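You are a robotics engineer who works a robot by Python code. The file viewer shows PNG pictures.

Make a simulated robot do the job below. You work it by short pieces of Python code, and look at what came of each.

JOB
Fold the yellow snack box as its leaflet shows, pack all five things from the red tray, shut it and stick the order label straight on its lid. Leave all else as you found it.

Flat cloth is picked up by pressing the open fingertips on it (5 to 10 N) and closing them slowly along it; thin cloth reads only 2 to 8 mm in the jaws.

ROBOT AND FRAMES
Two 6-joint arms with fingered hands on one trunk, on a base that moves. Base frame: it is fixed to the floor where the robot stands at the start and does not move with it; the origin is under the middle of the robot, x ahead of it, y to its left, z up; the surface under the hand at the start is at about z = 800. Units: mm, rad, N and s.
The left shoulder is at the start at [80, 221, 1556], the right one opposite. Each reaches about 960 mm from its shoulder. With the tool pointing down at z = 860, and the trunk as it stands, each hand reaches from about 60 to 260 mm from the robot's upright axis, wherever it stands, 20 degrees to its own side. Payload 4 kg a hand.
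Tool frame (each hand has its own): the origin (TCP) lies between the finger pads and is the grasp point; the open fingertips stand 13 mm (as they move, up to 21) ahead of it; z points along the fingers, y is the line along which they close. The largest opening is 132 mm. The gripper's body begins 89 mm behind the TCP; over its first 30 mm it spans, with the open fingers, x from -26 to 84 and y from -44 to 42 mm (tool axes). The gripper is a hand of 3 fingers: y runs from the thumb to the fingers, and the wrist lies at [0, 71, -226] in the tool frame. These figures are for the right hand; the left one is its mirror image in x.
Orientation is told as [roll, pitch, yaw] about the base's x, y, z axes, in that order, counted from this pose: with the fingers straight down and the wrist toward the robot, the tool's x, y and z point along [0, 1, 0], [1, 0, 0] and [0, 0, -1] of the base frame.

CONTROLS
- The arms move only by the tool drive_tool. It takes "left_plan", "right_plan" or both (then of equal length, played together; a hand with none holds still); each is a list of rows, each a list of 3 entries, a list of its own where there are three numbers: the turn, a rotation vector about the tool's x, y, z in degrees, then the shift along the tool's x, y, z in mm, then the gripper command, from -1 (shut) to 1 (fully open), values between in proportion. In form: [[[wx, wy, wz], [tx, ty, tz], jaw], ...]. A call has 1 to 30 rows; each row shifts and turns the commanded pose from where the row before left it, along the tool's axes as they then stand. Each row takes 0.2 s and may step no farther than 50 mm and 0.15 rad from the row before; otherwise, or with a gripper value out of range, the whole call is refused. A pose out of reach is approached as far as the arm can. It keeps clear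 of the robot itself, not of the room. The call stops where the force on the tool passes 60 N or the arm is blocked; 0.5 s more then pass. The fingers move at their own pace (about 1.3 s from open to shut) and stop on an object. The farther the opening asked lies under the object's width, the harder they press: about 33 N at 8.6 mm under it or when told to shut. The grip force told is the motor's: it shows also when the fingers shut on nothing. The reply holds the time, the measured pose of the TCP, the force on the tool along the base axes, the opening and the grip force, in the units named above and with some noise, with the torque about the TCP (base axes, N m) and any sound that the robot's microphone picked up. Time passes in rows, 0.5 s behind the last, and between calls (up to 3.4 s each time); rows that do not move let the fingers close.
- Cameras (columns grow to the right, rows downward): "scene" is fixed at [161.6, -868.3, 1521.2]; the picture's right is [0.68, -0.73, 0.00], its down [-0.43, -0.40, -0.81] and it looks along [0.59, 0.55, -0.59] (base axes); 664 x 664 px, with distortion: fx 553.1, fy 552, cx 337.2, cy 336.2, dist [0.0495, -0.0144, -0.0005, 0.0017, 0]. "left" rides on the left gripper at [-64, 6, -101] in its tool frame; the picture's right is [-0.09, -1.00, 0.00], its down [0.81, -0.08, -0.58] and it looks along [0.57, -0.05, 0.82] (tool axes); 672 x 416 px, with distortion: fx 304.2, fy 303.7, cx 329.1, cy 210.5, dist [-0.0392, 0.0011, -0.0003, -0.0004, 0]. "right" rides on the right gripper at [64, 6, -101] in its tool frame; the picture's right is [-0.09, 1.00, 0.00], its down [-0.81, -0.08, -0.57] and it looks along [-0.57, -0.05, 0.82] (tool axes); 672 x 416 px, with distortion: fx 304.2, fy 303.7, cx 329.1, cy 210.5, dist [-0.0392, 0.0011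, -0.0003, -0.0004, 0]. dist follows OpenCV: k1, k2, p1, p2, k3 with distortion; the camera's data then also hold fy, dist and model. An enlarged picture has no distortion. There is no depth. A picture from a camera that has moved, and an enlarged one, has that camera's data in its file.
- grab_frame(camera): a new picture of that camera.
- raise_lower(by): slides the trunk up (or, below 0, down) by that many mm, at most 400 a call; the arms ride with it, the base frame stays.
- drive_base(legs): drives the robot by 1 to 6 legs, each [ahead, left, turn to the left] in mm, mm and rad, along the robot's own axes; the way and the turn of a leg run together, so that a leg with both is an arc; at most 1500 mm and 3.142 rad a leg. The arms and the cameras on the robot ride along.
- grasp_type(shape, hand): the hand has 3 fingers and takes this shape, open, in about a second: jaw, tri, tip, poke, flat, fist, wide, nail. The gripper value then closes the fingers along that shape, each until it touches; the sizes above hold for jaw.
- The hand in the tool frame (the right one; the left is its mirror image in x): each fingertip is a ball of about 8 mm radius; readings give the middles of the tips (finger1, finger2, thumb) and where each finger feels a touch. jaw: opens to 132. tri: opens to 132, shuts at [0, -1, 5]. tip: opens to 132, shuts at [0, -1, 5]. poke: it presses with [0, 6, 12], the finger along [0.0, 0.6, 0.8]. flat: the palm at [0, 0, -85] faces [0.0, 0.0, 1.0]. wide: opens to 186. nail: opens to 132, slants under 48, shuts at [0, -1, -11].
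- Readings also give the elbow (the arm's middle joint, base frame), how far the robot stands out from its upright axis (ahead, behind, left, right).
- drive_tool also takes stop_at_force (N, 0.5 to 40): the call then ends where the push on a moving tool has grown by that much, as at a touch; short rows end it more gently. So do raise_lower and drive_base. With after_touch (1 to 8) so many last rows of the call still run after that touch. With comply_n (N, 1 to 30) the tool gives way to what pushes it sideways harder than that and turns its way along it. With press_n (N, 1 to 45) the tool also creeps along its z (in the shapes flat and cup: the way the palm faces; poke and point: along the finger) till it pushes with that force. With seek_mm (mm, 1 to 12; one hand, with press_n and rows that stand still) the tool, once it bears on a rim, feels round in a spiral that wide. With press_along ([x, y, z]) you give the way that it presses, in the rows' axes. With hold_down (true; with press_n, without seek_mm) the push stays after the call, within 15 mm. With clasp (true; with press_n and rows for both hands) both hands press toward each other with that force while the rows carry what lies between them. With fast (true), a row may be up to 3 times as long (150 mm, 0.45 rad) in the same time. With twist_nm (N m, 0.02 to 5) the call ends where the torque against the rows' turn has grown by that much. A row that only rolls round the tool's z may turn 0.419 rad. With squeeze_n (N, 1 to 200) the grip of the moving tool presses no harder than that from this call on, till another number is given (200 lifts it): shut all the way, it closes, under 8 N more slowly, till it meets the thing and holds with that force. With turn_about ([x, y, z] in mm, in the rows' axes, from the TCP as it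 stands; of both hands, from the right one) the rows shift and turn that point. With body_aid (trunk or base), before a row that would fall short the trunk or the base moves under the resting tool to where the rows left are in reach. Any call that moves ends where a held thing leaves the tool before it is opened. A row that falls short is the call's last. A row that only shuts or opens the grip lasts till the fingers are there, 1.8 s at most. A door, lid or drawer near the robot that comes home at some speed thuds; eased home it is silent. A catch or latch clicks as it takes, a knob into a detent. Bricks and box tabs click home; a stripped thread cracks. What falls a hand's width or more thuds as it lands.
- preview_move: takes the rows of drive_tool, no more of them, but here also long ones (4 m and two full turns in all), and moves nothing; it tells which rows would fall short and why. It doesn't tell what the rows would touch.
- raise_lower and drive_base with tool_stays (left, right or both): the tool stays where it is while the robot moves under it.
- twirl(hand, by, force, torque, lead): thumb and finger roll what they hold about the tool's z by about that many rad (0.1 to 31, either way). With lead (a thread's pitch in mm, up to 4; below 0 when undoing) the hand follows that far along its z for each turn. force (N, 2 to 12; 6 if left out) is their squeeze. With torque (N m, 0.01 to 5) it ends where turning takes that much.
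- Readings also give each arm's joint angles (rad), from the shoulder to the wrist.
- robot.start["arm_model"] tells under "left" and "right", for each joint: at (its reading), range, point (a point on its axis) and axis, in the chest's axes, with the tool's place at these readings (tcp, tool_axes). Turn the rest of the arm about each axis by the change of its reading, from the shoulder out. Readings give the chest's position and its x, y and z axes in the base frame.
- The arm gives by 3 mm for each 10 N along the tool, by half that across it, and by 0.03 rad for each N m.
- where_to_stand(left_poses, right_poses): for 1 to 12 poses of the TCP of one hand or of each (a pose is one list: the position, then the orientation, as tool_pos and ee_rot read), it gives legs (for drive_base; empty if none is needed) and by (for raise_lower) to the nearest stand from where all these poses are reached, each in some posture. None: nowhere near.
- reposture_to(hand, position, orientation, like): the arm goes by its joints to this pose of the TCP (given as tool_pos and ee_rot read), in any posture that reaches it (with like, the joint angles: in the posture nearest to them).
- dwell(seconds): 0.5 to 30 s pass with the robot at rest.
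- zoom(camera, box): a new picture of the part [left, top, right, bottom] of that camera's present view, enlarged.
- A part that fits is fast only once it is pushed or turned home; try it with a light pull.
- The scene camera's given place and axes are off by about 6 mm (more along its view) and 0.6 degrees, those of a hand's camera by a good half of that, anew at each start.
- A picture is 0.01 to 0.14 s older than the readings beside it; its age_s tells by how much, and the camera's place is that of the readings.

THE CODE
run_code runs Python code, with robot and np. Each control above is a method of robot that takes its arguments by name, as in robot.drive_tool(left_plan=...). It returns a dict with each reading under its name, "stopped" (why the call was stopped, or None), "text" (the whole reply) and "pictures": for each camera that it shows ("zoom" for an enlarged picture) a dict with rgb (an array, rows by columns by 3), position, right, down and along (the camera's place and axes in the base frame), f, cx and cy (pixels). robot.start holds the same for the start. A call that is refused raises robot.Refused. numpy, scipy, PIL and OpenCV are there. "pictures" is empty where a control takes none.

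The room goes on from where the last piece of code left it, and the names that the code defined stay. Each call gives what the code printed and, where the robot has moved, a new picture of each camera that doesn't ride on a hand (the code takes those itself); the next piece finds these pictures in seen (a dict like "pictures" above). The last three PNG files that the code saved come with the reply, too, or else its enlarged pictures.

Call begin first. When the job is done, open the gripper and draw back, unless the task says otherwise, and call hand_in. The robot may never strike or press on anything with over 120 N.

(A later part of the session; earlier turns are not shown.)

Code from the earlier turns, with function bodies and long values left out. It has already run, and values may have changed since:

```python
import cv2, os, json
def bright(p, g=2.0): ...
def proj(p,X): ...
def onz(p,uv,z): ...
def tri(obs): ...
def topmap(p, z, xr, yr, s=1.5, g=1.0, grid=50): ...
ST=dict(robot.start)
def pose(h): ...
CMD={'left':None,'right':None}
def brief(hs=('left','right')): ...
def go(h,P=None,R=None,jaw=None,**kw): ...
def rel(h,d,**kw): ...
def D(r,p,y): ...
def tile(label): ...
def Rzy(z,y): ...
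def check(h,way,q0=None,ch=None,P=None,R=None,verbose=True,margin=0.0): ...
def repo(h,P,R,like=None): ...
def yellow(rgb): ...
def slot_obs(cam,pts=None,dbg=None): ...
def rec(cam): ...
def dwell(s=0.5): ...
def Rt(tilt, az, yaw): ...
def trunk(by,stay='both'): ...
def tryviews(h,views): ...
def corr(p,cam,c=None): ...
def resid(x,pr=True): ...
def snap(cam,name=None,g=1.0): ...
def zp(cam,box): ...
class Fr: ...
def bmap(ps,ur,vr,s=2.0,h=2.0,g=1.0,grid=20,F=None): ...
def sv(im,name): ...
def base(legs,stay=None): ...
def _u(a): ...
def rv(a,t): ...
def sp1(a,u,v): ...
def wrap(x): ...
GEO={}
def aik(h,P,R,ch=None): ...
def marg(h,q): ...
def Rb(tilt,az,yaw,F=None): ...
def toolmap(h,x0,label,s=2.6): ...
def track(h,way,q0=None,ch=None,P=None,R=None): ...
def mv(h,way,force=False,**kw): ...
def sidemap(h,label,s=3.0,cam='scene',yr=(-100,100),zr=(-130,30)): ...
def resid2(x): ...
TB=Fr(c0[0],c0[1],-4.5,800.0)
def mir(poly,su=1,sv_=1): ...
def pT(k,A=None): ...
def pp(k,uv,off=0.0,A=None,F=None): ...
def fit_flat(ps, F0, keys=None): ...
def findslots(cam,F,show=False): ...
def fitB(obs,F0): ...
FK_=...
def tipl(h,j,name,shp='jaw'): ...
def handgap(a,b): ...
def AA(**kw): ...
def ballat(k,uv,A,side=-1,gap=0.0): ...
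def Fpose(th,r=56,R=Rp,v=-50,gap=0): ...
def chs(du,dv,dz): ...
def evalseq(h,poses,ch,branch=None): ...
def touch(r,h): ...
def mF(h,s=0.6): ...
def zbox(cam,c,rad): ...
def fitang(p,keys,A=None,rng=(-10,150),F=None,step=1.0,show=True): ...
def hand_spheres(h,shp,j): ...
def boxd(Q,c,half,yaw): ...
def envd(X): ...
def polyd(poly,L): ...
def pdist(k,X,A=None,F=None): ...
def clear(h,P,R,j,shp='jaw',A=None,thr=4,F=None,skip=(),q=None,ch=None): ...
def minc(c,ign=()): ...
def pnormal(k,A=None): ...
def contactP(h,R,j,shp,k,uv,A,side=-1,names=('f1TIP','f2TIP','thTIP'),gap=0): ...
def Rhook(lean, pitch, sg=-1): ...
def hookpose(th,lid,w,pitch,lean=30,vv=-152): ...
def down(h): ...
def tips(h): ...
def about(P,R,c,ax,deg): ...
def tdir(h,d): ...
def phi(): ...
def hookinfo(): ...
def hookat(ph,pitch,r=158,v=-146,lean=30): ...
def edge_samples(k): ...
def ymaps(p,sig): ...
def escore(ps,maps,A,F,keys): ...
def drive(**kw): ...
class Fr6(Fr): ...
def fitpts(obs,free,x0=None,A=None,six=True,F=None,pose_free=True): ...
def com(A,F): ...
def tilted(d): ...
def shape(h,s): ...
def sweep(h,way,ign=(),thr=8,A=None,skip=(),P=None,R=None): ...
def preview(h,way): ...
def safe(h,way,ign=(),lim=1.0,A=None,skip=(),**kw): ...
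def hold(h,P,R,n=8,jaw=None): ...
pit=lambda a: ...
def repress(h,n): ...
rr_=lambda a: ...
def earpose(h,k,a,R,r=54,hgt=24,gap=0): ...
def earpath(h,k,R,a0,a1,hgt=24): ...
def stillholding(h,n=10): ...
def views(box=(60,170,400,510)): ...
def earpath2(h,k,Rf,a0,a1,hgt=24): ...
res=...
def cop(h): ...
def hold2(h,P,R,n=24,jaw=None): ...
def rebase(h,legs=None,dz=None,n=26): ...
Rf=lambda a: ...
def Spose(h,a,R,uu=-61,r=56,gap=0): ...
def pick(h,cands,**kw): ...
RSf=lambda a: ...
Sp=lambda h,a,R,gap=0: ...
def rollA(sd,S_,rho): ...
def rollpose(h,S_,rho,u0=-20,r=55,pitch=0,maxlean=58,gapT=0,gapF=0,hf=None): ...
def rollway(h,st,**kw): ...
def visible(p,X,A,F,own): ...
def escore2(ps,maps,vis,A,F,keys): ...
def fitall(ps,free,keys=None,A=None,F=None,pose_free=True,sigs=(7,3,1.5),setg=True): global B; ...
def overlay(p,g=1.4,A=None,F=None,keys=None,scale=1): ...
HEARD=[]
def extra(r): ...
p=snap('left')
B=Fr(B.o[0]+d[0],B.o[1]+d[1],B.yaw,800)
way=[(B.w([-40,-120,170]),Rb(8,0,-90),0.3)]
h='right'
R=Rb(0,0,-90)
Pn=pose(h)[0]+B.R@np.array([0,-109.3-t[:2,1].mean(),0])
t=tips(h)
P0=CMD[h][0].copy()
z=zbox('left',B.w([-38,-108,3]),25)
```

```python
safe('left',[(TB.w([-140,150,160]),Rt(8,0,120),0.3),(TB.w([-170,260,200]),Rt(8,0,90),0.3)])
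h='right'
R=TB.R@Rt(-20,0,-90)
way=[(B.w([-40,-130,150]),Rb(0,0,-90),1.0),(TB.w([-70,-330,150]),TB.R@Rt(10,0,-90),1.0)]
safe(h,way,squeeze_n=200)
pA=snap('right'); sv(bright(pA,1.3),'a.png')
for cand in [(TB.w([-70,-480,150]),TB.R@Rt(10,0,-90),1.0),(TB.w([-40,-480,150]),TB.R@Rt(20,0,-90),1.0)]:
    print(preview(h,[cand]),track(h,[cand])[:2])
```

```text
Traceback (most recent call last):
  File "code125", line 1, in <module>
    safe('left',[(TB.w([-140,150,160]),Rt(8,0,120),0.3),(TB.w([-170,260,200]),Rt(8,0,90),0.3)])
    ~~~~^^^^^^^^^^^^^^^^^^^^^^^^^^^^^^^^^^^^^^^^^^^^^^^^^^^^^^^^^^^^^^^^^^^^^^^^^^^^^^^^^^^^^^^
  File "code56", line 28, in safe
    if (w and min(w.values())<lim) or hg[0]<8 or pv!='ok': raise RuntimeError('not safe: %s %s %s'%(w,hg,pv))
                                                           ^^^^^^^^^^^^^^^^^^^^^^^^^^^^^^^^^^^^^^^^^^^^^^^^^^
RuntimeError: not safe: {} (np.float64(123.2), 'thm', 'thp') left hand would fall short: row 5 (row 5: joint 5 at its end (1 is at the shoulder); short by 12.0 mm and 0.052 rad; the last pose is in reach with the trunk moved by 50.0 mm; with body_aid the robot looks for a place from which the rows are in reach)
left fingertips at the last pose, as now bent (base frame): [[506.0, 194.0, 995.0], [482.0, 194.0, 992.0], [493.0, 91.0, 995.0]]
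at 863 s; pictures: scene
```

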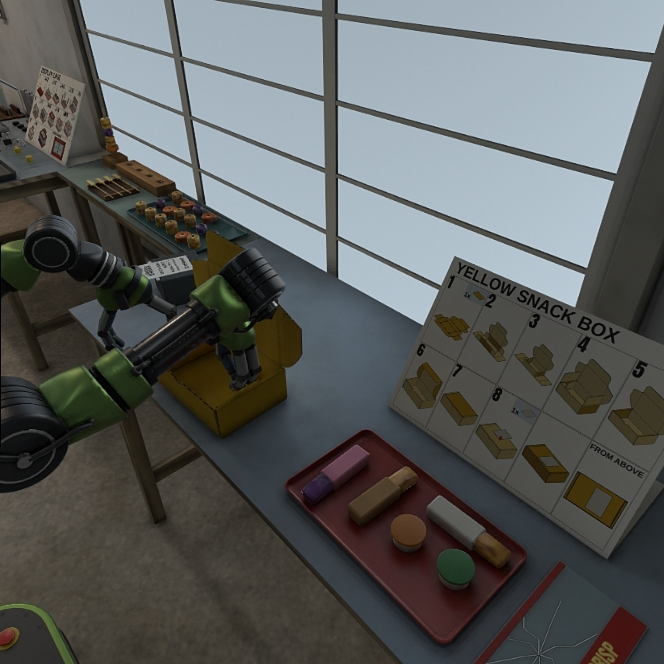

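```python
pick('left',[[(TB.w([-140,150,150]),Rt(15,0,120),0.3),(TB.w([-150,v_,160]),Rt(t_,0,y_),0.3)] for v_,t_,y_ in ((260,20,110),(230,25,120),(200,25,130))])
h='right'
way=[(B.w([-40,-130,150]),Rb(0,0,-90),1.0),(TB.w([-70,-330,150]),TB.R@Rt(10,0,-90),1.0)]
safe(h,way,squeeze_n=200)
pA=snap('right'); sv(bright(pA,1.3),'a.png')
for cand in [(TB.w([-70,-480,150]),TB.R@Rt(10,0,-90),1.0),(TB.w([-40,-480,150]),TB.R@Rt(20,0,-90),1.0)]:
    print(preview(h,[cand]),track(h,[cand])[:2])
```

```text
L [512.6 140.  960. ] [-18.8   6.8 109. ] F [0.9 0.  1.1] w 85.7 g 0.1 q [ 0.16  0.08  0.    2.12  0.7  -1.6   1.96]
Traceback (most recent call last):
  File "code126", line 4, in <module>
    safe(h,way,squeeze_n=200)
    ~~~~^^^^^^^^^^^^^^^^^^^^^
  File "code56", line 29, in safe
    return mv(h,way,**kw)
  File "code19", line 16, in mv
    raise RuntimeError('path not ok: margin %.2f dq %.2f %s'%(mm,mdq,np.round(qs,2)))
RuntimeError: path not ok: margin -0.00 dq 0.06 [[ 0.05  0.53  0.    1.48  0.76 -1.96  1.8 ]
 [ 0.4   0.55  0.    1.43  0.79 -2.01  1.44]]
at 865 s; pictures: scene
```

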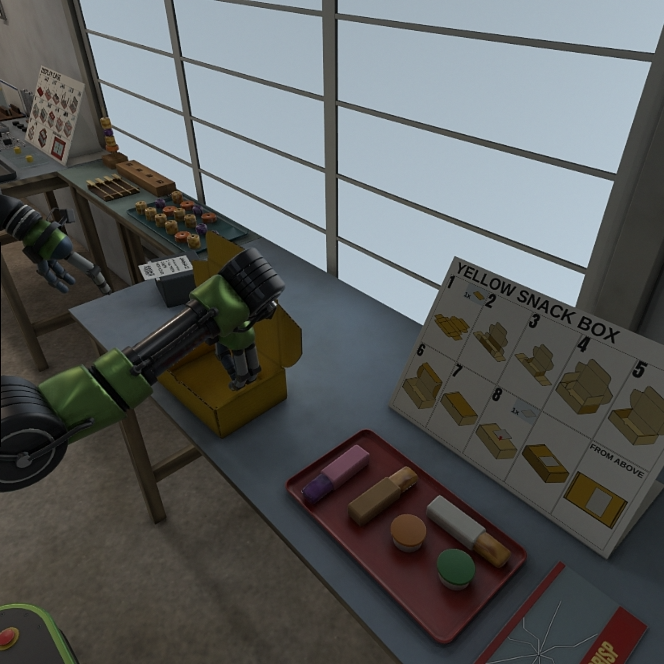

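```python
h='right'
safe(h,[(B.w([-50,-130,140]),Rb(8,0,-90),1.0),(TB.w([-150,-280,130]),TB.R@Rt(10,0,-90),1.0)],squeeze_n=200); dwell(1)
p=snap('right'); sv(bright(p,1.0),'a.png')
m1=topmap(p,0,(-700,900),(-1400,400),s=0.4,grid=200); m2=topmap(snap('scene'),0,(-700,900),(-1400,400),s=0.4,grid=200,g=1.5)
sv(np.hstack([m1,m2]),'b.png')
poses=[[(TB.w([u,v,z]),TB.R@Rt(t,0,y)) for z in (15,120)] for u,v,t,y in ((-15,-328,0,-90),(15,-408,0,-90),(0,-480,0,-90),(0,-562,0,-90),(58,-537,0,-140),(-41,60,5,-90),(-41,-80,5,-90))]
res=[]
for du in (0,50,100,150):
  for dv in (0,-80,-160,-240):
    for dz in (0,50,100,150):
        ch=chs(du,dv,dz); m=[evalseq(h,ps_,ch,'A')[0] for ps_ in poses]; res.append((round(min(m),2),du,dv,dz,np.round(m,2).tolist()))
res.sort(reverse=True)
for r_ in res[:14]: print(r_)
```

```text
Traceback (most recent call last):
  File "code127", line 2, in <module>
    safe(h,[(B.w([-50,-130,140]),Rb(8,0,-90),1.0),(TB.w([-150,-280,130]),TB.R@Rt(10,0,-90),1.0)],squeeze_n=200); dwell(1)
    ~~~~^^^^^^^^^^^^^^^^^^^^^^^^^^^^^^^^^^^^^^^^^^^^^^^^^^^^^^^^^^^^^^^^^^^^^^^^^^^^^^^^^^^^^^^^^^^^^^^^^^^^^^^
  File "code56", line 28, in safe
    if (w and min(w.values())<lim) or hg[0]<8 or pv!='ok': raise RuntimeError('not safe: %s %s %s'%(w,hg,pv))
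                                                           ^^^^^^^^^^^^^^^^^^^^^^^^^^^^^^^^^^^^^^^^^^^^^^^^^^
RuntimeError: not safe: {} (np.float64(262.5), 'thm', 'thTIP') right hand would fall short: row 4 (row 4: joint 5 at its end (1 is at the shoulder); short by 26.0 mm and 0.0 rad; the last pose is in reach with the trunk moved by 50.0 mm; with body_aid the robot looks for a place from which the rows are in reach)
right fingertips at the last pose, as now bent (base frame): [[481.0, -398.0, 929.0], [458.0, -395.0, 924.0], [469.0, -396.0, 929.0]]
at 865 s; pictures: scene
```

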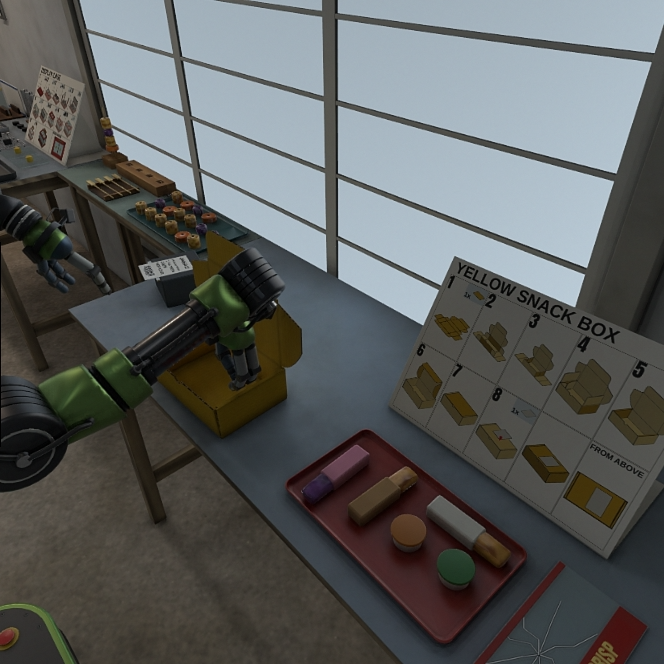

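```python
h='right'
p=snap('right')
m1=topmap(p,0,(-700,900),(-1400,400),s=0.4,grid=200); m2=topmap(snap('scene'),0,(-700,900),(-1400,400),s=0.4,grid=200,g=1.5)
sv(np.hstack([m1,m2]),'b.png')
poses=[[(TB.w([u,v,z]),TB.R@Rt(t,0,y)) for z in (15,120)] for u,v,t,y in ((-15,-328,0,-90),(15,-408,0,-90),(0,-480,0,-90),(0,-562,0,-90),(58,-537,0,-140),(-41,60,5,-90),(-41,-80,5,-90))]
res=[]
for du in (0,50,100,150):
  for dv in (0,-80,-160,-240,-320):
    for dz in (0,50,100,150):
        ch=chs(du,dv,dz); m=[evalseq(h,ps_,ch,'A')[0] for ps_ in poses]; res.append((round(min(m),2),du,dv,dz,np.round(m,2).tolist()))
res.sort(reverse=True)
for r_ in res[:14]: print(r_)
print(GEO[h]['rng'])
```

```text
(np.float64(0.03), 150, -160, 100, [0.19, 0.14, 0.06, 0.03, 0.6, 0.65, 0.6])
(np.float64(0.02), 100, -160, 50, [0.14, 0.1, 0.03, 0.02, 0.54, 0.63, 0.5])
(np.float64(-0.05), 150, -240, 50, [0.2, 0.12, 0.02, -0.05, 0.52, 0.52, 0.59])
(np.float64(-0.07), 100, -240, 0, [0.14, 0.08, -0.01, -0.07, 0.49, 0.46, 0.5])
(np.float64(-0.08), 150, -80, 50, [-0.01, -0.03, -0.08, -0.07, 0.47, 0.56, 0.37])
(np.float64(-0.08), 150, -320, 0, [0.2, 0.12, 0.01, -0.08, 0.47, 0.12, 0.59])
(np.float64(-0.09), 150, -160, 50, [0.09, 0.03, -0.05, -0.09, 0.48, 0.68, 0.48])
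(np.float64(-0.09), 100, -80, 0, [-0.04, -0.04, -0.09, -0.06, 0.46, 0.47, 0.28])
(np.float64(-0.09), 100, -160, 0, [0.04, 0.01, -0.07, -0.09, 0.47, 0.6, 0.39])
(np.float64(-0.15), 150, -240, 0, [0.1, 0.02, -0.08, -0.15, 0.41, 0.67, 0.47])
(np.float64(-0.18), 150, -80, 0, [-0.1, -0.13, -0.18, -0.18, 0.37, 0.45, 0.26])
(np.float64(-0.19), 150, -160, 0, [-0.01, -0.06, -0.14, -0.19, 0.38, 0.56, 0.37])
(-9, 150, 0, 150, [0.15, -9.0, -9.0, -9.0, -9.0, 0.68, 0.47])
(-9, 150, 0, 100, [0.03, 0.06, -9.0, -9.0, -9.0, 0.57, 0.36])
[[-1.87  1.87]
 [-1.15  2.16]
 [ 0.    0.  ]
 [ 0.03  2.57]
 [-2.86  2.86]
 [-2.01  2.01]
 [-3.    3.  ]]
at 865 s; pictures: b.png
```

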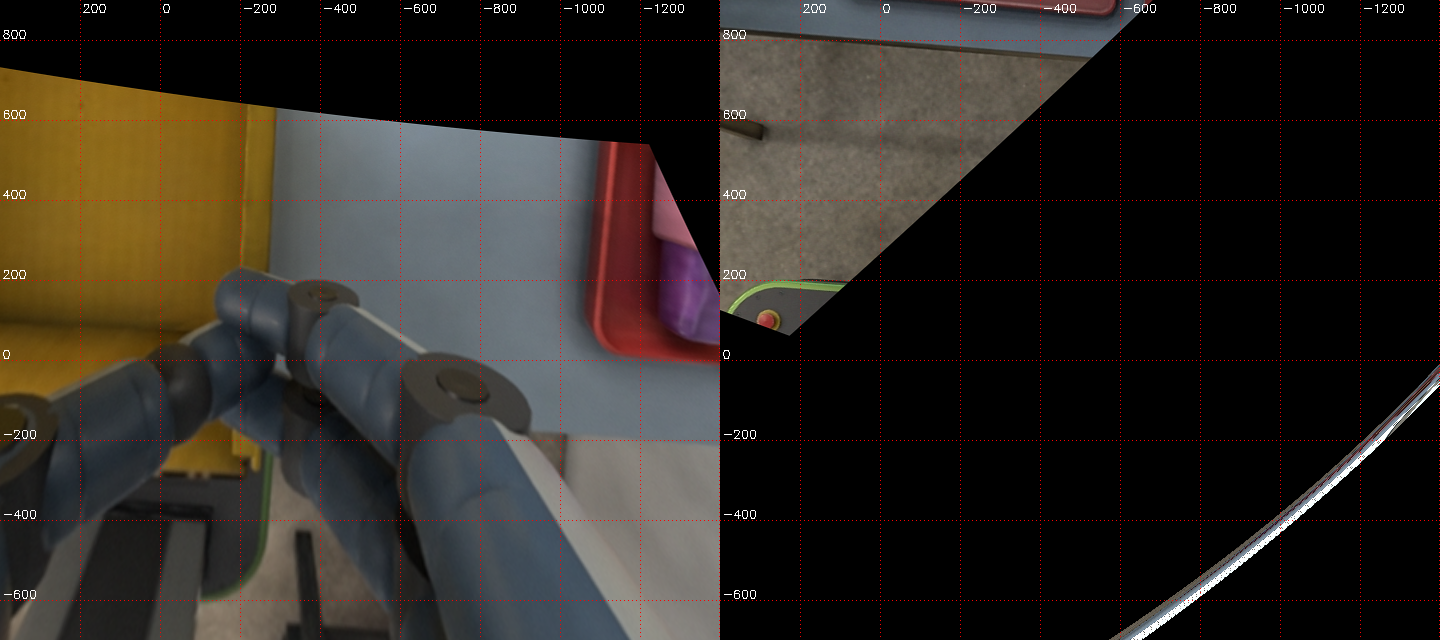

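```python
poses=[[(TB.w([u,v,z]),TB.R@Rt(t,0,y)) for z in (15,135)] for u,v,t,y in ((-15,-328,10,-90),(15,-408,10,-90),(0,-480,0,-90),(0,-562,0,-90),(58,-537,0,-150),(-41,60,10,-90),(-41,-80,10,-90))]
res=[]
for du in (150,200,250):
  for dv in (-80,-130,-180,-240):
    for dz in (50,100,130,160,190):
        ch=chs(du,dv,dz); m=[evalseq('right',ps_,ch,'A')[0] for ps_ in poses]; res.append((round(min(m),2),du,dv,dz,np.round(m,2).tolist()))
res.sort(reverse=True)
for r_ in res[:14]: print(r_)
print(TB.b(np.r_[ST['robot x, y, heading'][:2],0]))
for c in [(TB.w([-60,260,190]),Rt(15,0,110)),(TB.w([-40,230,190]),Rt(15,-30,110)),(TB.w([-80,240,200]),Rt(15,0,120))]:
    print([ (np.round(evalseq('left',[c,c],ch_,'A')[0],2)) for ch_ in (chs(0,0,0),chs(100,-80,60),chs(200,-160,130))])
```

```text
(np.float64(0.07), 150, -180, 130, [0.37, 0.28, 0.1, 0.07, 0.56, 0.46, 0.72])
(np.float64(0.05), 250, -180, 190, [0.46, 0.33, 0.12, 0.05, 0.72, 0.53, 0.9])
(np.float64(0.05), 200, -180, 160, [0.41, 0.3, 0.1, 0.05, 0.66, 0.52, 0.81])
(np.float64(0.04), 250, -130, 190, [0.36, 0.25, 0.07, 0.04, 0.57, 0.73, 0.83])
(np.float64(0.02), 250, -240, 160, [0.52, 0.37, 0.12, 0.02, 0.73, 0.41, 0.83])
(np.float64(0.02), 200, -240, 130, [0.44, 0.32, 0.1, 0.02, 0.71, 0.38, 0.8])
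(np.float64(0.02), 150, -240, 100, [0.39, 0.29, 0.09, 0.02, 0.69, 0.28, 0.73])
(np.float64(-0.0), 150, -180, 100, [0.3, 0.22, 0.04, -0.0, 0.66, 0.64, 0.65])
(np.float64(-0.01), 150, -130, 100, [0.23, 0.16, 0.01, -0.01, 0.58, 0.77, 0.58])
(np.float64(-0.02), 250, -180, 160, [0.4, 0.26, 0.05, -0.02, 0.67, 0.71, 0.81])
(np.float64(-0.02), 200, -180, 130, [0.34, 0.23, 0.04, -0.02, 0.66, 0.7, 0.73])
(np.float64(-0.03), 250, -80, 160, [0.21, 0.12, -0.03, -0.03, 0.58, 0.86, 0.69])
(np.float64(-0.03), 200, -130, 130, [0.26, 0.17, -0.0, -0.03, 0.63, 0.83, 0.67])
(np.float64(-0.04), 250, -130, 160, [0.3, 0.18, -0.0, -0.04, 0.63, 0.78, 0.74])
[-700.9    42.32 -800.  ]
[np.float64(0.36), np.float64(0.29), np.float64(0.2)]
[np.float64(0.41), np.float64(0.32), np.float64(0.2)]
[np.float64(0.43), np.float64(0.39), np.float64(0.31)]
at 865 s; pictures: none, as the robot has not moved
```

```python
safe('left',[(TB.w([-80,240,200]),Rt(15,0,120),0.3)])
safe('right',[(B.w([-35,-130,135]),Rb(10,0,-95),1.0)],squeeze_n=200); dwell(1)
p=snap('right'); sv(bright(p,1.0),'a.png')
m1=topmap(p,0,(-900,700),(-1400,400),s=0.4,grid=200); sv(m1,'b.png')
base([[85,-60,0]],stay='both'); trunk(65); brief()
```

```text
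L [580.  114.8 999.2] [-13.1   7.1 118.8] F [-0.1  0.   0.1] w 85.7 g 0.0 q [ 0.07  0.31  0.    1.94  0.59 -1.59  2.23]
  R [ 558.7 -261.7  935.2] [ 10.    1.1 -97.8] F [0.8 0.6 0.2] w 86.6 g 0.1 q [ 0.06  0.4   0.    1.64  0.74 -1.79  1.76]
base [27.7, -100.4, -0.083] chest [29.6, -100.4, 1367.8] None
chest [29.9, -101.2, 1431.0]
  L [580.6 116.2 998.1] [-13.1   7.1 118.7] F [-0.4 -1.  -0.3] w 85.7 g 0.1 q [ 0.26  0.05  0.    2.08  0.69 -1.58  2.04]
  R [ 559.5 -261.5  934.5] [  9.9   1.  -97.8] F [0.5 0.2 0.8] w 131.2 g 0.1 q [-0.07  0.13  0.    1.82  0.69 -1.65  1.8 ]
at 873 s; pictures: scene, a.png, b.png
```

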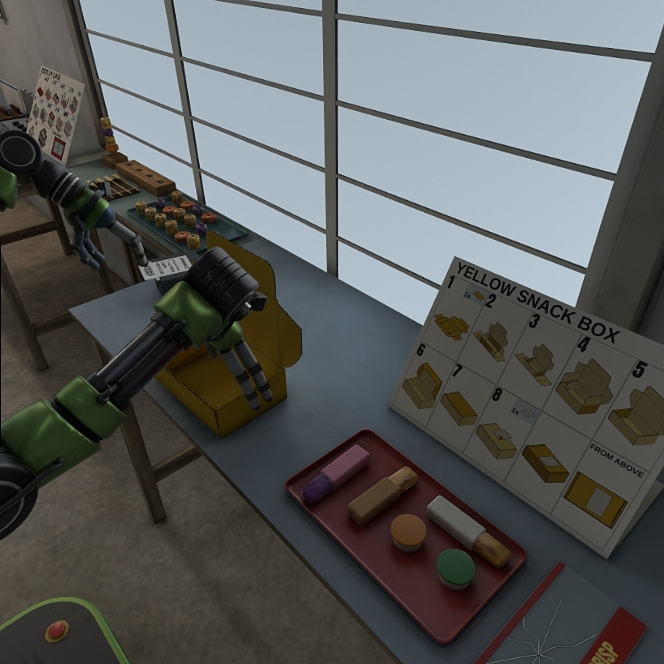

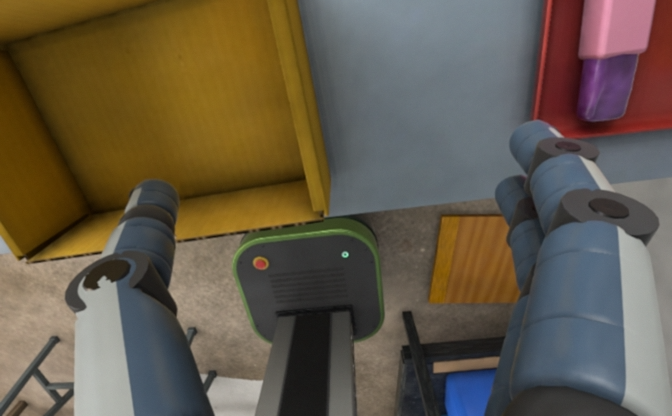

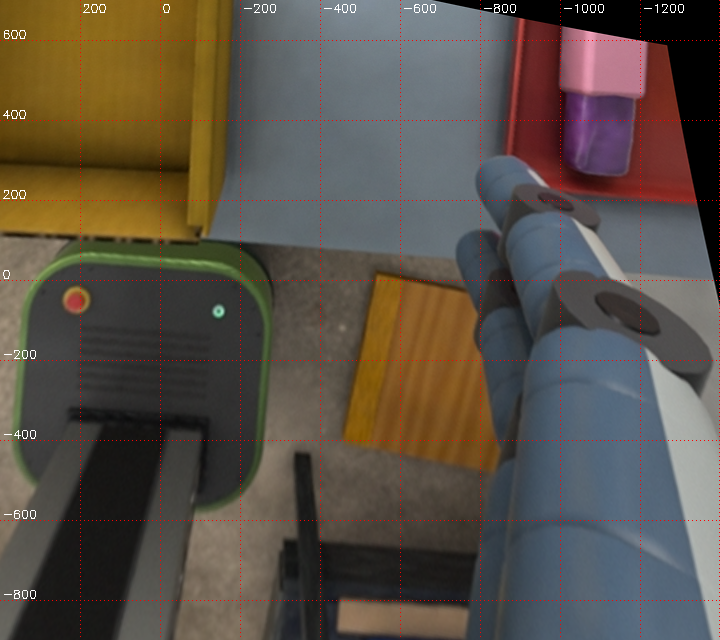

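```python
pW1=snap('right')
safe('right',[(TB.w([-110,-260,150]),TB.R@Rt(15,0,-100),1.0)]); dwell(0.5)
pW2=snap('right'); sv(bright(pW1,1.2),'a.png'); sv(bright(pW2,1.2),'b.png'); print(ST['stands out'])
```

```text
R [ 509.3 -383.5  949.7] [  15.     2.5 -104. ] F [-1.3  0.2 -0.1] w 131.2 g 0.2 q [ 0.26 -0.    0.    2.01  0.78 -1.75  1.64]
[578.0, 290.0, 374.0, 370.0]
at 875 s; pictures: scene, a.png, b.png
```

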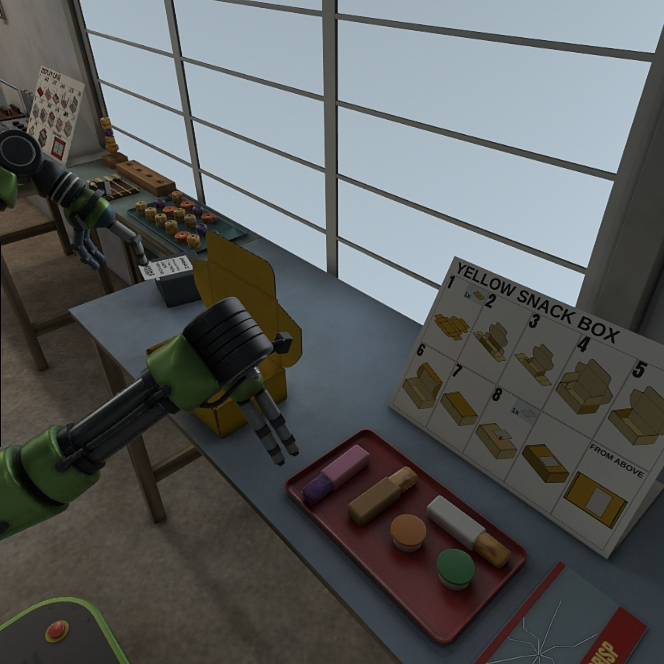

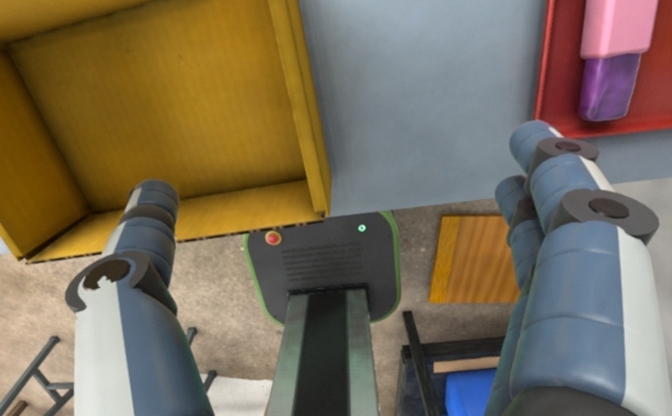

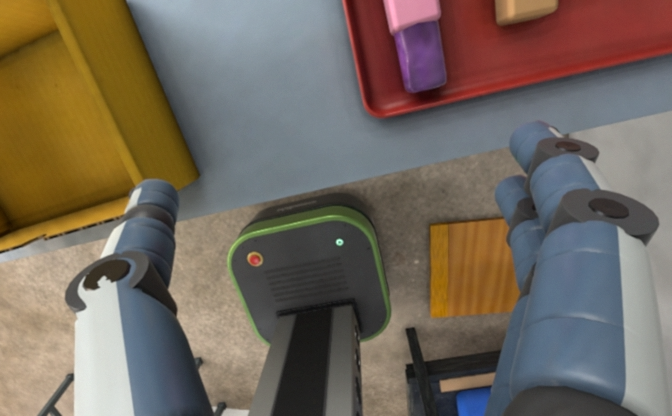

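```python
for a,b in (((441,216),(430,225)),((429,303),(430,317)),((460,216),(448,223)),((448,303),(448,316)),((404,312),(407,328))):
    X,e=tri([(pW1,a),(pW2,b)]); print(X.round(0),np.round(e,1))
print(onz(pW2,[(441,216),(430,225),(430,317)],0).round(0))
print(onz(pW2,[(389,320),(380,245),(228,262),(252,325)],240).round(0))
```

```text
[   6. -546.  -21.] [1.8 1.8]
[-355. -451.   51.] [1.4 1.4]
[  17. -604.   25.] [1.7 1.7]
[-320. -515.  106.] [0. 0.]
[-430. -347.    3.] [3. 3.]
[[  41. -590.    0.]
 [  18. -544.    0.]
 [-399. -454.    0.]]
[[-161. -310.  240.]
 [ 116. -357.  240.]
 [ 199.  119.  240.]
 [ -54.  148.  240.]]
at 875 s; pictures: none, as the robot has not moved
```

```python
safe('right',[(TB.w([-50,-330,140]),TB.R@Rt(15,0,-100),1.0)])
base([[90,-105,0]],stay='both'); trunk(60); brief()
pT1=snap('right'); sv(bright(pT1,1.2),'a.png')
safe('right',[(TB.w([10,-480,110]),TB.R@Rt(22,0,-100),1.0)]); dwell(0.5)
pT2=snap('right'); sv(bright(pT2,1.2),'b.png')
```

```text
R [ 564.8 -454.1  942.2] [  15.     2.9 -104.5] F [0.1 0.3 0.4] w 131.2 g 0.1 q [ 0.37  0.19  0.    1.75  0.8  -1.77  1.52]
base [106.5, -210.1, -0.077] chest [110.0, -212.1, 1429.1] None
chest [108.8, -213.6, 1490.4]
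  L [581.6 113.5 998.4] [-13.1   7.4 118.7] F [-0.6 -0.4 -1.1] w 85.7 g 0.0 q [ 0.64 -0.1   0.    2.06  0.84 -1.7   1.67]
  R [ 564.8 -455.3  943. ] [  15.1    2.9 -104.5] F [-0.2 -0.8 -0.1] w 131.2 g 0.0 q [ 0.16 -0.14  0.    1.95  0.74 -1.54  1.57]
  R [ 611.1 -608.9  908.8] [  21.6    3.8 -103.8] F [-0.1  0.2  0.1] w 131.2 g 0.1 q [ 0.51  0.08  0.    1.59  0.84 -1.61  1.15]
at 883 s; pictures: scene, a.png, b.png
```

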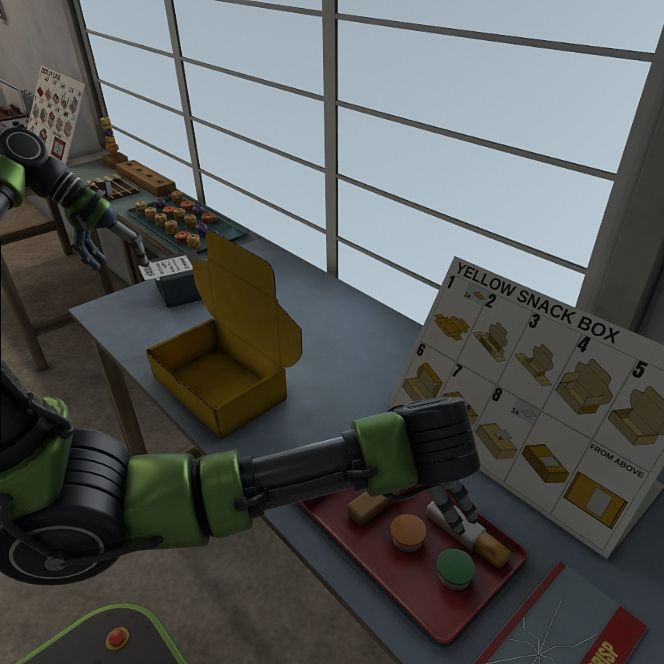

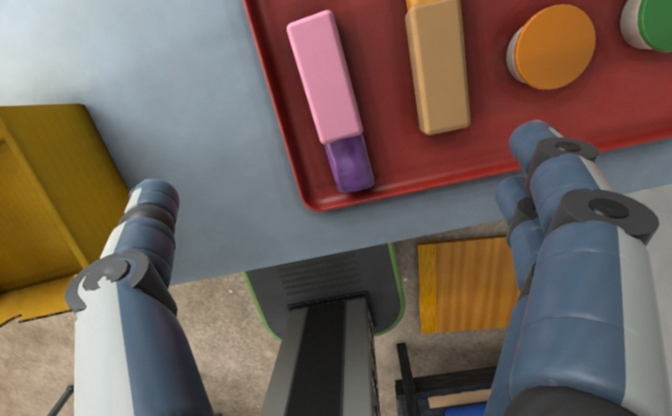

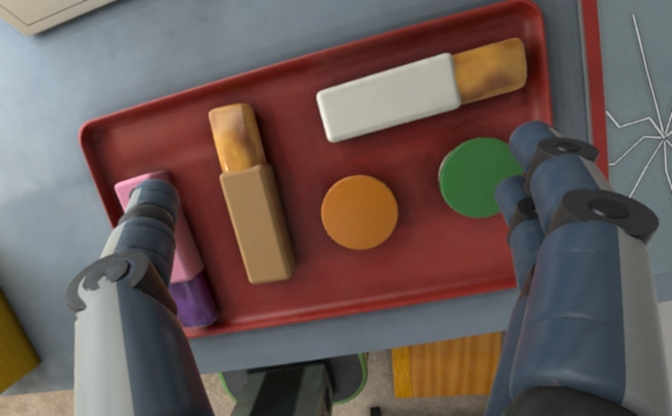

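```python
def segc(p,seed,tol=28):
    im=cv2.GaussianBlur(p['rgb'],(0,0),0.8); lab=cv2.cvtColor(im,cv2.COLOR_RGB2LAB).astype(float)
    c=lab[seed[1]-3:seed[1]+4,seed[0]-3:seed[0]+4].reshape(-1,3).mean(0)
    d=np.sqrt((0.45*(lab[...,0]-c[0]))**2+(lab[...,1]-c[1])**2+(lab[...,2]-c[2])**2)
    n,l=cv2.connectedComponents((d<tol).astype(np.uint8)); m=(l==l[seed[1],seed[0]]).astype(np.uint8)
    cs,_=cv2.findContours(m,cv2.RETR_EXTERNAL,cv2.CHAIN_APPROX_NONE); return max(cs,key=len)[:,0].astype(float)
def circ(X):
    A_=np.c_[2*X[:,:2],np.ones(len(X))]; s_=np.linalg.lstsq(A_,(X[:,:2]**2).sum(1),rcond=None)[0]; return s_[:2],np.sqrt(s_[2]+s_[0]**2+s_[1]**2)
c1=segc(pT1,(555,45),14); c2=segc(pT2,(360,212),14)
for z_ in (825,830,835,840,845):
    print(z_,[ (np.round(a,1),round(b,1)) for a,b in (circ(TB.b(onz(pT1,c1,z_))),circ(TB.b(onz(pT2,c2,z_))))])
ims=[bmap(p,(-120,100),(-630,-280),s=2.0,h=hh,g=1.2,grid=20,F=TB) for p,hh in ((pT1,28),(pT2,28))]
sv(np.vstack(ims),'a.png')
```

```text
825 [(array([ -19.7, -481.7]), np.float64(25.5)), (array([ -20.6, -480.1]), np.float64(25.3))]
830 [(array([ -19.7, -478.8]), np.float64(24.9)), (array([ -19.3, -480.4]), np.float64(24.7))]
835 [(array([ -19.6, -475.8]), np.float64(24.4)), (array([ -18.1, -480.7]), np.float64(24.0))]
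840 [(array([ -19.6, -472.9]), np.float64(23.8)), (array([ -16.9, -481. ]), np.float64(23.4))]
845 [(array([ -19.5, -469.9]), np.float64(23.3)), (array([ -15.7, -481.3]), np.float64(22.8))]
at 883 s; pictures: a.png
```

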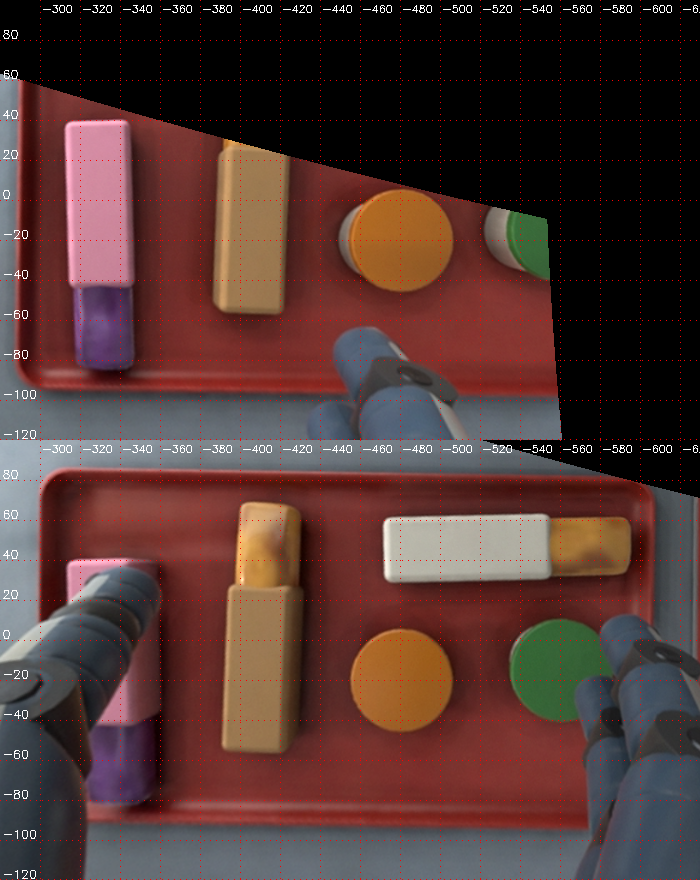

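```python
print(TB.b(pT1['position']).round(0),TB.b(pT2['position']).round(0))
print(FK_['jaw'])
h='right'
safe(h,[(TB.w([50,-530,110]),TB.R@Rt(22,0,-110),1.0)]); dwell(0.5)
pT3=snap('right'); print(TB.b(pT3['position']).round(0))
z3=zbox('right',TB.w([50,-530,25]),85)
sv(bmap(z3,(0,100),(-630,-450),s=5.0,h=27,g=1.3,grid=10,F=TB),'a.png')
sv(bright(pT3,1.2),'b.png')
```

```text
[ -18. -345.  256.] [  28. -492.  225.]
([-1, -0.95, -0.6, -0.3, 0, 0.3, 1], [[(37, -40), (21, -8), (1, 2)], [(39, -41), (25, -8), (8, 4)], [(47, -43), (35, -10), (20, 5)], [(52, -45), (45, -12), (31, 5.5)], [(56, -47), (52, -13), (41, 5)], [(58, -48), (58, -14), (50, 5)], [(60, -49), (71, -16), (74, 5)]], [[(-38, -38), (-12, -15), (3, -1)], [(-44, -40), (-23, -13), (-10, 4)], [(-51, -43), (-32, -14), (-21, 4)], [(-56, -45), (-42, -14), (-32, 4)], [(-60, -47), (-50, -14), (-42, 4)], [(-61, -47), (-56, -14), (-51, 4)], [(-60, -47), (-70, -14), (-75, 4)]])
  R [ 650.4 -663.6  911.3] [  20.9    7.7 -113.1] F [-0.1  0.   0.7] w 131.2 g 0.0 q [ 0.57  0.22  0.    1.4   0.89 -1.52  1.2 ]
[  68. -555.  226.]
at 885 s; pictures: scene, a.png, b.png
```

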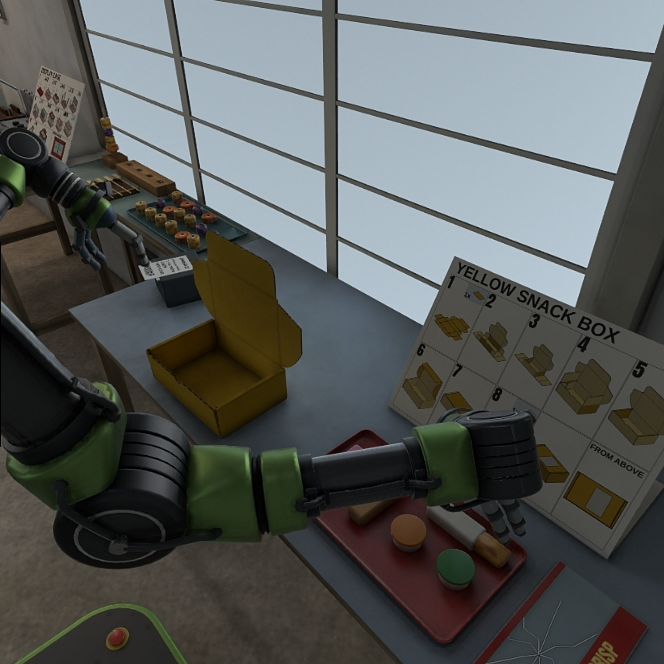

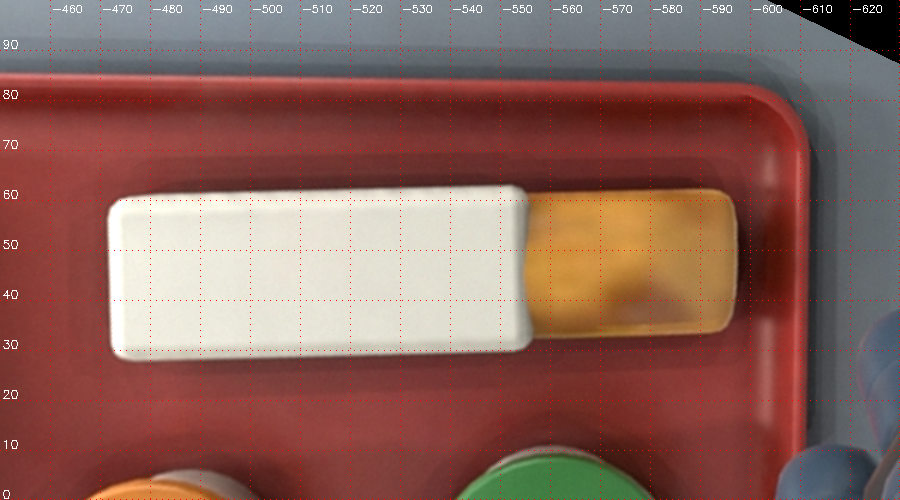

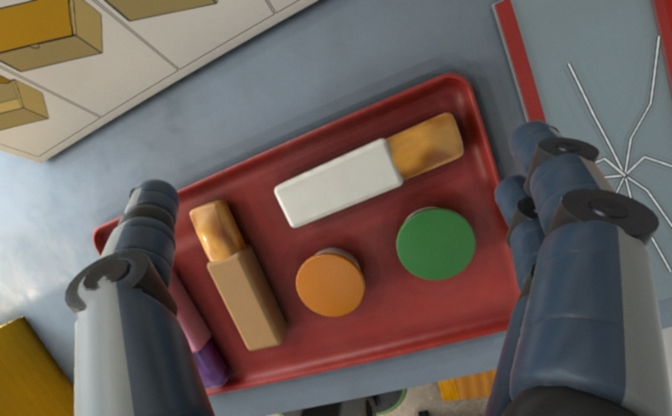

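```python
h='right'
safe(h,[(TB.w([-20,-400,130]),TB.R@Rt(15,0,-100),0.2),(TB.w([-30,-270,140]),TB.R@Rt(15,0,-95),0.2)]); dwell(0.5)
ITEM={'pink':(-22,-330.3,1.6,1),'brown':(6,-409,-3.5,-1),'white':(46,-534.5,91.6,1)}   # centre u,v, yaw of long axis, side of the sleeve
def rollbox(u,v,yaw,sg,z0=3,z1=27,F=TB):
    Rz=rv([0,0,1],np.radians(yaw)); out=[]
    for a,b,w_,zz in ((-21*sg,62.5*sg,16,(z0,z1)),(-62.5*sg,-21*sg,14.3,(z0+1.5,z1-1.5))):
        c=np.array([[x,y,z] for x in (a,b) for y in (-w_,w_) for z in zz]); c=F.w(c@Rz.T+np.array([u,v,0]))
        out+=[(c[i],c[j]) for i in range(8) for j in range(i) if bin(i^j).count('1')==1]
    return out
def drawsegs(im,p,segs,col=(0,255,255)):
    for a,b in segs:
        q=proj(p,np.linspace(a,b,6))
        if np.abs(q).max()<4000: cv2.polylines(im,[np.round(q*8).astype(np.int32)],False,col,1,cv2.LINE_AA,3)
    return im
def ring(c,r_,z,F=TB):
    a=np.linspace(0,2*np.pi,25); X=F.w(np.c_[c[0]+r_*np.cos(a),c[1]+r_*np.sin(a),np.full(25,z)]); return list(zip(X[:-1],X[1:]))
DIP={'orange':(-19.7,-480.3),'green':(-14.5,-560.5)}
segs=sum([rollbox(*ITEM[k_]) for k_ in ITEM],[])+sum([ring(DIP[k_],25.2,27.5)+ring(DIP[k_],19,3) for k_ in DIP],[])
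z=zp('scene',[285,425,425,565]); sv(drawsegs(bright(z,1.6).copy(),z,segs),'a.png')
z=zbox('right',TB.w([-15,-390,15]),110); sv(drawsegs(bright(z,1.3).copy(),z,segs),'b.png')
z=zp('scene',[385,470,535,620]); sv(drawsegs(bright(z,1.6).copy(),z,segs),'c.png')
```

```text
R [ 590.9 -396.2  941.1] [ 14.8   1.  -99.2] F [0.2 0.5 0.2] w 79.6 g 0.0 q [-0.02 -0.07  0.    1.88  0.69 -1.49  1.64]
Traceback (most recent call last):
  File "code136", line 20, in <module>
    z=zbox('right',TB.w([-15,-390,15]),110); sv(drawsegs(bright(z,1.3).copy(),z,segs),'b.png')
  File "code28", line 17, in zbox
    p=snap(cam); uv=proj(p,c)[0]; hw=rad*p['f']/np.linalg.norm(np.array(c)-p['position']); return zp(cam,[uv[0]-hw,uv[1]-hw,uv[0]+hw,uv[1]+hw])
                                                                                                  ~~^^^^^^^^^^^^^^^^^^^^^^^^^^^^^^^^^^^^^^^^^^^
  File "code15", line 6, in zp
    def zp(cam,box): return corr(robot.zoom(camera=cam,box=[float(b) for b in box])['pictures']['zoom'],cam)
                                 ~~~~~~~~~~^^^^^^^^^^^^^^^^^^^^^^^^^^^^^^^^^^^^^^^^
Refused: -24.55051657393399 is not a number from 0 to 416
at 887 s; pictures: scene, a.png
```

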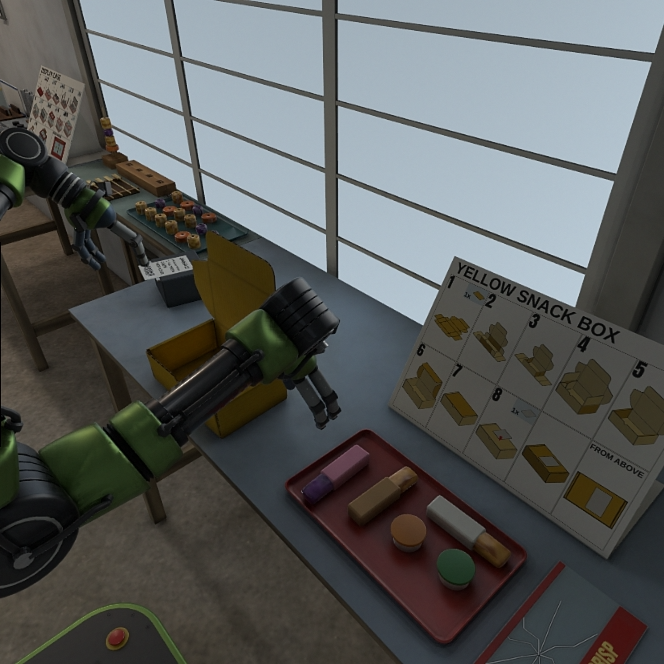

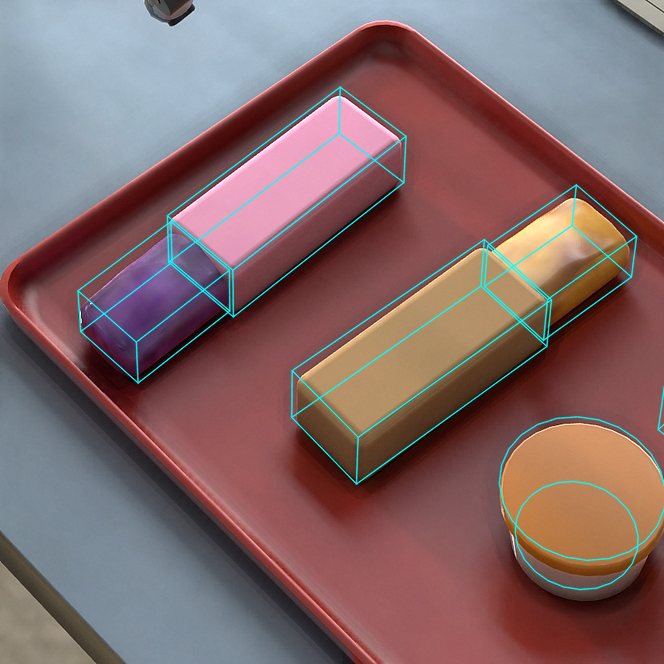

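```python
OBJ={}
for k_,(u_,v_,y_,s_) in ITEM.items(): OBJ[k_]=('roll',TB.w([u_,v_,14.5]),y_+TB.yaw+(0 if s_>0 else 180))   # yaw of the direction to the sleeve's end
for k_,(u_,v_) in DIP.items(): OBJ[k_]=('dip',TB.w([u_,v_,15.2]),0)
def objd(X,o):
    Q=(X-o[1])@rv([0,0,1],np.radians(o[2]))
    if o[0]=='roll':
        f=lambda c,hf:np.linalg.norm(np.maximum(np.abs(Q-np.array(c))-(np.array(hf)-3),0),axis=1)-3
        return np.minimum(f([20.7,0,0],[41.7,16,11.5]),f([-41.7,0,0],[20.8,14.3,10]))
    rr=np.hypot(Q[:,0],Q[:,1])
    return np.minimum(np.hypot(np.maximum(rr-25.25,0),np.maximum(np.abs(Q[:,2]-10.3)-2,0)),np.hypot(np.maximum(rr-(22.3+0.11*np.clip(Q[:,2],-12,12)),0),np.maximum(np.abs(Q[:,2])-12.2,0)))
if '_envd' not in globals(): _envd=envd
def envd(X):
    out=_envd(X); Q=TB.b(X)
    du=np.abs(Q[:,0]+5.5)-88.5; dv=np.abs(Q[:,1]+450.5)-159.5; sd=np.where((du>0)|(dv>0),np.hypot(np.maximum(du,0),np.maximum(dv,0)),np.maximum(du,dv))
    out['tray']=np.minimum(np.hypot(np.maximum(np.abs(sd)-2,0),np.maximum(Q[:,2]-16,0)),np.hypot(np.maximum(sd,0),np.maximum(Q[:,2]-3,0)))
    for k,o in OBJ.items(): out[k]=objd(X,o)
    return out
def zbox(cam,c,rad):
    p=snap(cam); uv=proj(p,c)[0]; hw=rad*p['f']/np.linalg.norm(np.array(c)-p['position']); H_,W_=p['rgb'].shape[:2]
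    return zp(cam,[max(0,uv[0]-hw),max(0,uv[1]-hw),min(W_,uv[0]+hw),min(H_,uv[1]+hw)])
def rollgrasp(name,yawsel,along=2,side=0,zb=18,tilt=13):
    o=OBJ[name]; a=np.radians(o[2]); d=np.array([np.cos(a),np.sin(a),0])
    yaw=min((o[2]+90,o[2]-90,o[2]-270,o[2]-450),key=lambda y:abs(y-yawsel)); R=Rt(tilt,yaw+90,yaw)
    c=o[1]+d*along+np.array([0,0,zb-14.5]); return c-R@np.array([0,-side,4.7]),R
for nm,ys,al,sd in (('pink',-90,2,1.5),('brown',-90,2,0),('white',-180,14,1.5)):
    P,R=rollgrasp(nm,ys,al,sd); print(nm,TB.b(P).round(1),clear('right',P,R,-0.4,thr=4),np.round(evalseq('right',[(P+[0,0,105],R),(P,R)],None,'A')[:2],2))
for v_ in (62,58,0,-58,-62):
    R=Rb(13,0,-90); P=B.w([7,v_,17.5])-R@np.array([0,0,4.7]); print(v_,[clear('right',P+[0,0,dz],R,-0.42,thr=6) for dz in (0,50,100)],np.round(evalseq('right',[(P+[0,0,105],R),(P,R)],None,'A')[:2],2))
```

```text
pink [ -21.  -331.8   22.6] {'tray:f2TIP': 3.7, 'tray:thd': 2.4, 'tray:thTIP': 2.8, 'pink:thTIP': 2.8} [0.34 0.06]
brown [   2.9 -408.8   22.6] {'tray:f2TIP': 3.7, 'brown:f1TIP': 3.3, 'brown:f2TIP': 3.3, 'orange:f2m': 0.9, 'orange:f2d': -1.0} [0.3  0.07]
white [  44.1 -519.5   22.6] {'tray:f2TIP': 3.7, 'tray:thd': 0.9, 'tray:thTIP': 1.0, 'white:thTIP': 2.8, 'orange:f2m': 2.1, 'orange:f2d': 1.4} [0.27 0.07]
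62 [{'base:f2TIP': 3.7, 'eFL:thp': 4.3, 'eFL:thm': -3.9, 'eKL:thm': 0.0, 'eKL:thd': 5.9, 'SL:thp': -4.6, 'SL:thm': -7.5, 'TL:thp': -9.3, 'TL:thm': -2.0, 'IL:thp': -10.0, 'IL:thm': -9.0, 'IL:thd': 2.4}, {}, {}] [0.76 0.08]
58 [{'base:f2TIP': 3.7, 'eFL:thp': 5.1, 'eFL:thm': -2.4, 'eKL:thm': 1.9, 'SL:thp': -0.6, 'SL:thm': -3.5, 'TL:thp': -5.4, 'TL:thm': -1.7, 'IL:thp': -6.6, 'IL:thm': -9.0}, {}, {}] [0.78 0.08]
0 [{'base:f2TIP': 3.7}, {}, {}] [0.82 0.07]
-58 [{'base:f2TIP': 3.7, 'eFR:f2p': 1.1, 'eFR:f2m': -3.5, 'eKR:f1m': -1.0, 'SR:f1p': 3.2, 'SR:f1m': 0.6, 'SR:f2p': 3.0, 'SR:f2m': 0.4, 'TR:f1p': -1.6, 'TR:f1m': -2.3, 'TR:f2p': -1.3, 'TR:f2m': 2.1, 'IR:f1p': -2.8, 'IR:f1m': -5.4, 'IR:f1d': 3.4, 'IR:f2p': -3.0, 'IR:f2m': -5.6, 'IR:f2d': 3.3}, {}, {}] [0.75 0.07]
-62 [{'base:f2TIP': 3.7, 'eFR:f2p': -1.6, 'eFR:f2m': -7.2, 'eFR:f2d': 2.4, 'eKR:f1m': -4.6, 'eKR:f1d': 2.3, 'SR:f1p': -0.7, 'SR:f1m': -3.4, 'SR:f1d': 5.4, 'SR:f2p': -1.0, 'SR:f2m': -3.6, 'SR:f2d': 5.3, 'TR:f1p': -5.6, 'TR:f1m': -4.4, 'TR:f2p': -4.9, 'TR:f2m': 1.0, 'IR:f1p': -6.6, 'IR:f1m': -9.0, 'IR:f1d': -0.6, 'IR:f2p': -7.0, 'IR:f2m': -9.0, 'IR:f2d': -0.7}, {'TR:f2m': 4.8, 'TR:f2d': 3.5, 'IR:f2m': 5.0, 'IR:f2d': 3.0}, {}] [0.74 0.07]
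at 887 s; pictures: none, as the robot has not moved
```

```python
def objsegs(name):
    o=OBJ[name]; Rz=rv([0,0,1],np.radians(o[2])); out=[]
    if o[0]=='roll':
        for a,b,w_,hh in ((-21,62.4,16,11.5),(-62.5,-21,14.3,10)):
            c=np.array([[x,y,z] for x in (a,b) for y in (-w_,w_) for z in (-hh,hh)])@Rz.T+o[1]
            out+=[(c[i],c[j]) for i in range(8) for j in range(i) if bin(i^j).count('1')==1 and (i&1 and j&1)]
    else:
        a=np.linspace(0,2*np.pi,25); X=o[1]+np.c_[25.25*np.cos(a),25.25*np.sin(a),np.full(25,12.2)]; out=list(zip(X[:-1],X[1:]))
    return out
def showobj(p,g=1.3,names=None): return drawsegs(bright(p,g).copy(),p,sum([objsegs(k) for k in (names or OBJ)],[]))
h='right'; Pg,Rg=rollgrasp('pink',-90,2,1.5,zb=18.5)
safe(h,[(Pg+[0,0,70],Rg,-0.4),(Pg+[0,0,24],Rg,-0.4)]); dwell(0.6); print(ST['right_width'],np.round(ST['right_fingertips'],1).tolist(),(pose(h)[0]-Pg).round(1))
sv(showobj(snap('right')),'a.png')
z=zbox('scene',OBJ['pink'][1],90); sv(showobj(z,1.6),'b.png')
```

```text
R [ 592.7 -459.5  846.5] [ 12.9   0.3 -93. ] F [-0.5  0.1 -0.5] w 38.1 g 0.2 q [ 0.15  0.    0.    1.54  0.74 -1.49  1.26]
38.6 [[12.3, 27.9, 5.7], [-12.0, 28.3, 4.9], [0.4, -28.9, 4.7]] [-1.4 -0.1 23.5]
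at 889 s; pictures: scene, a.png, b.png
```

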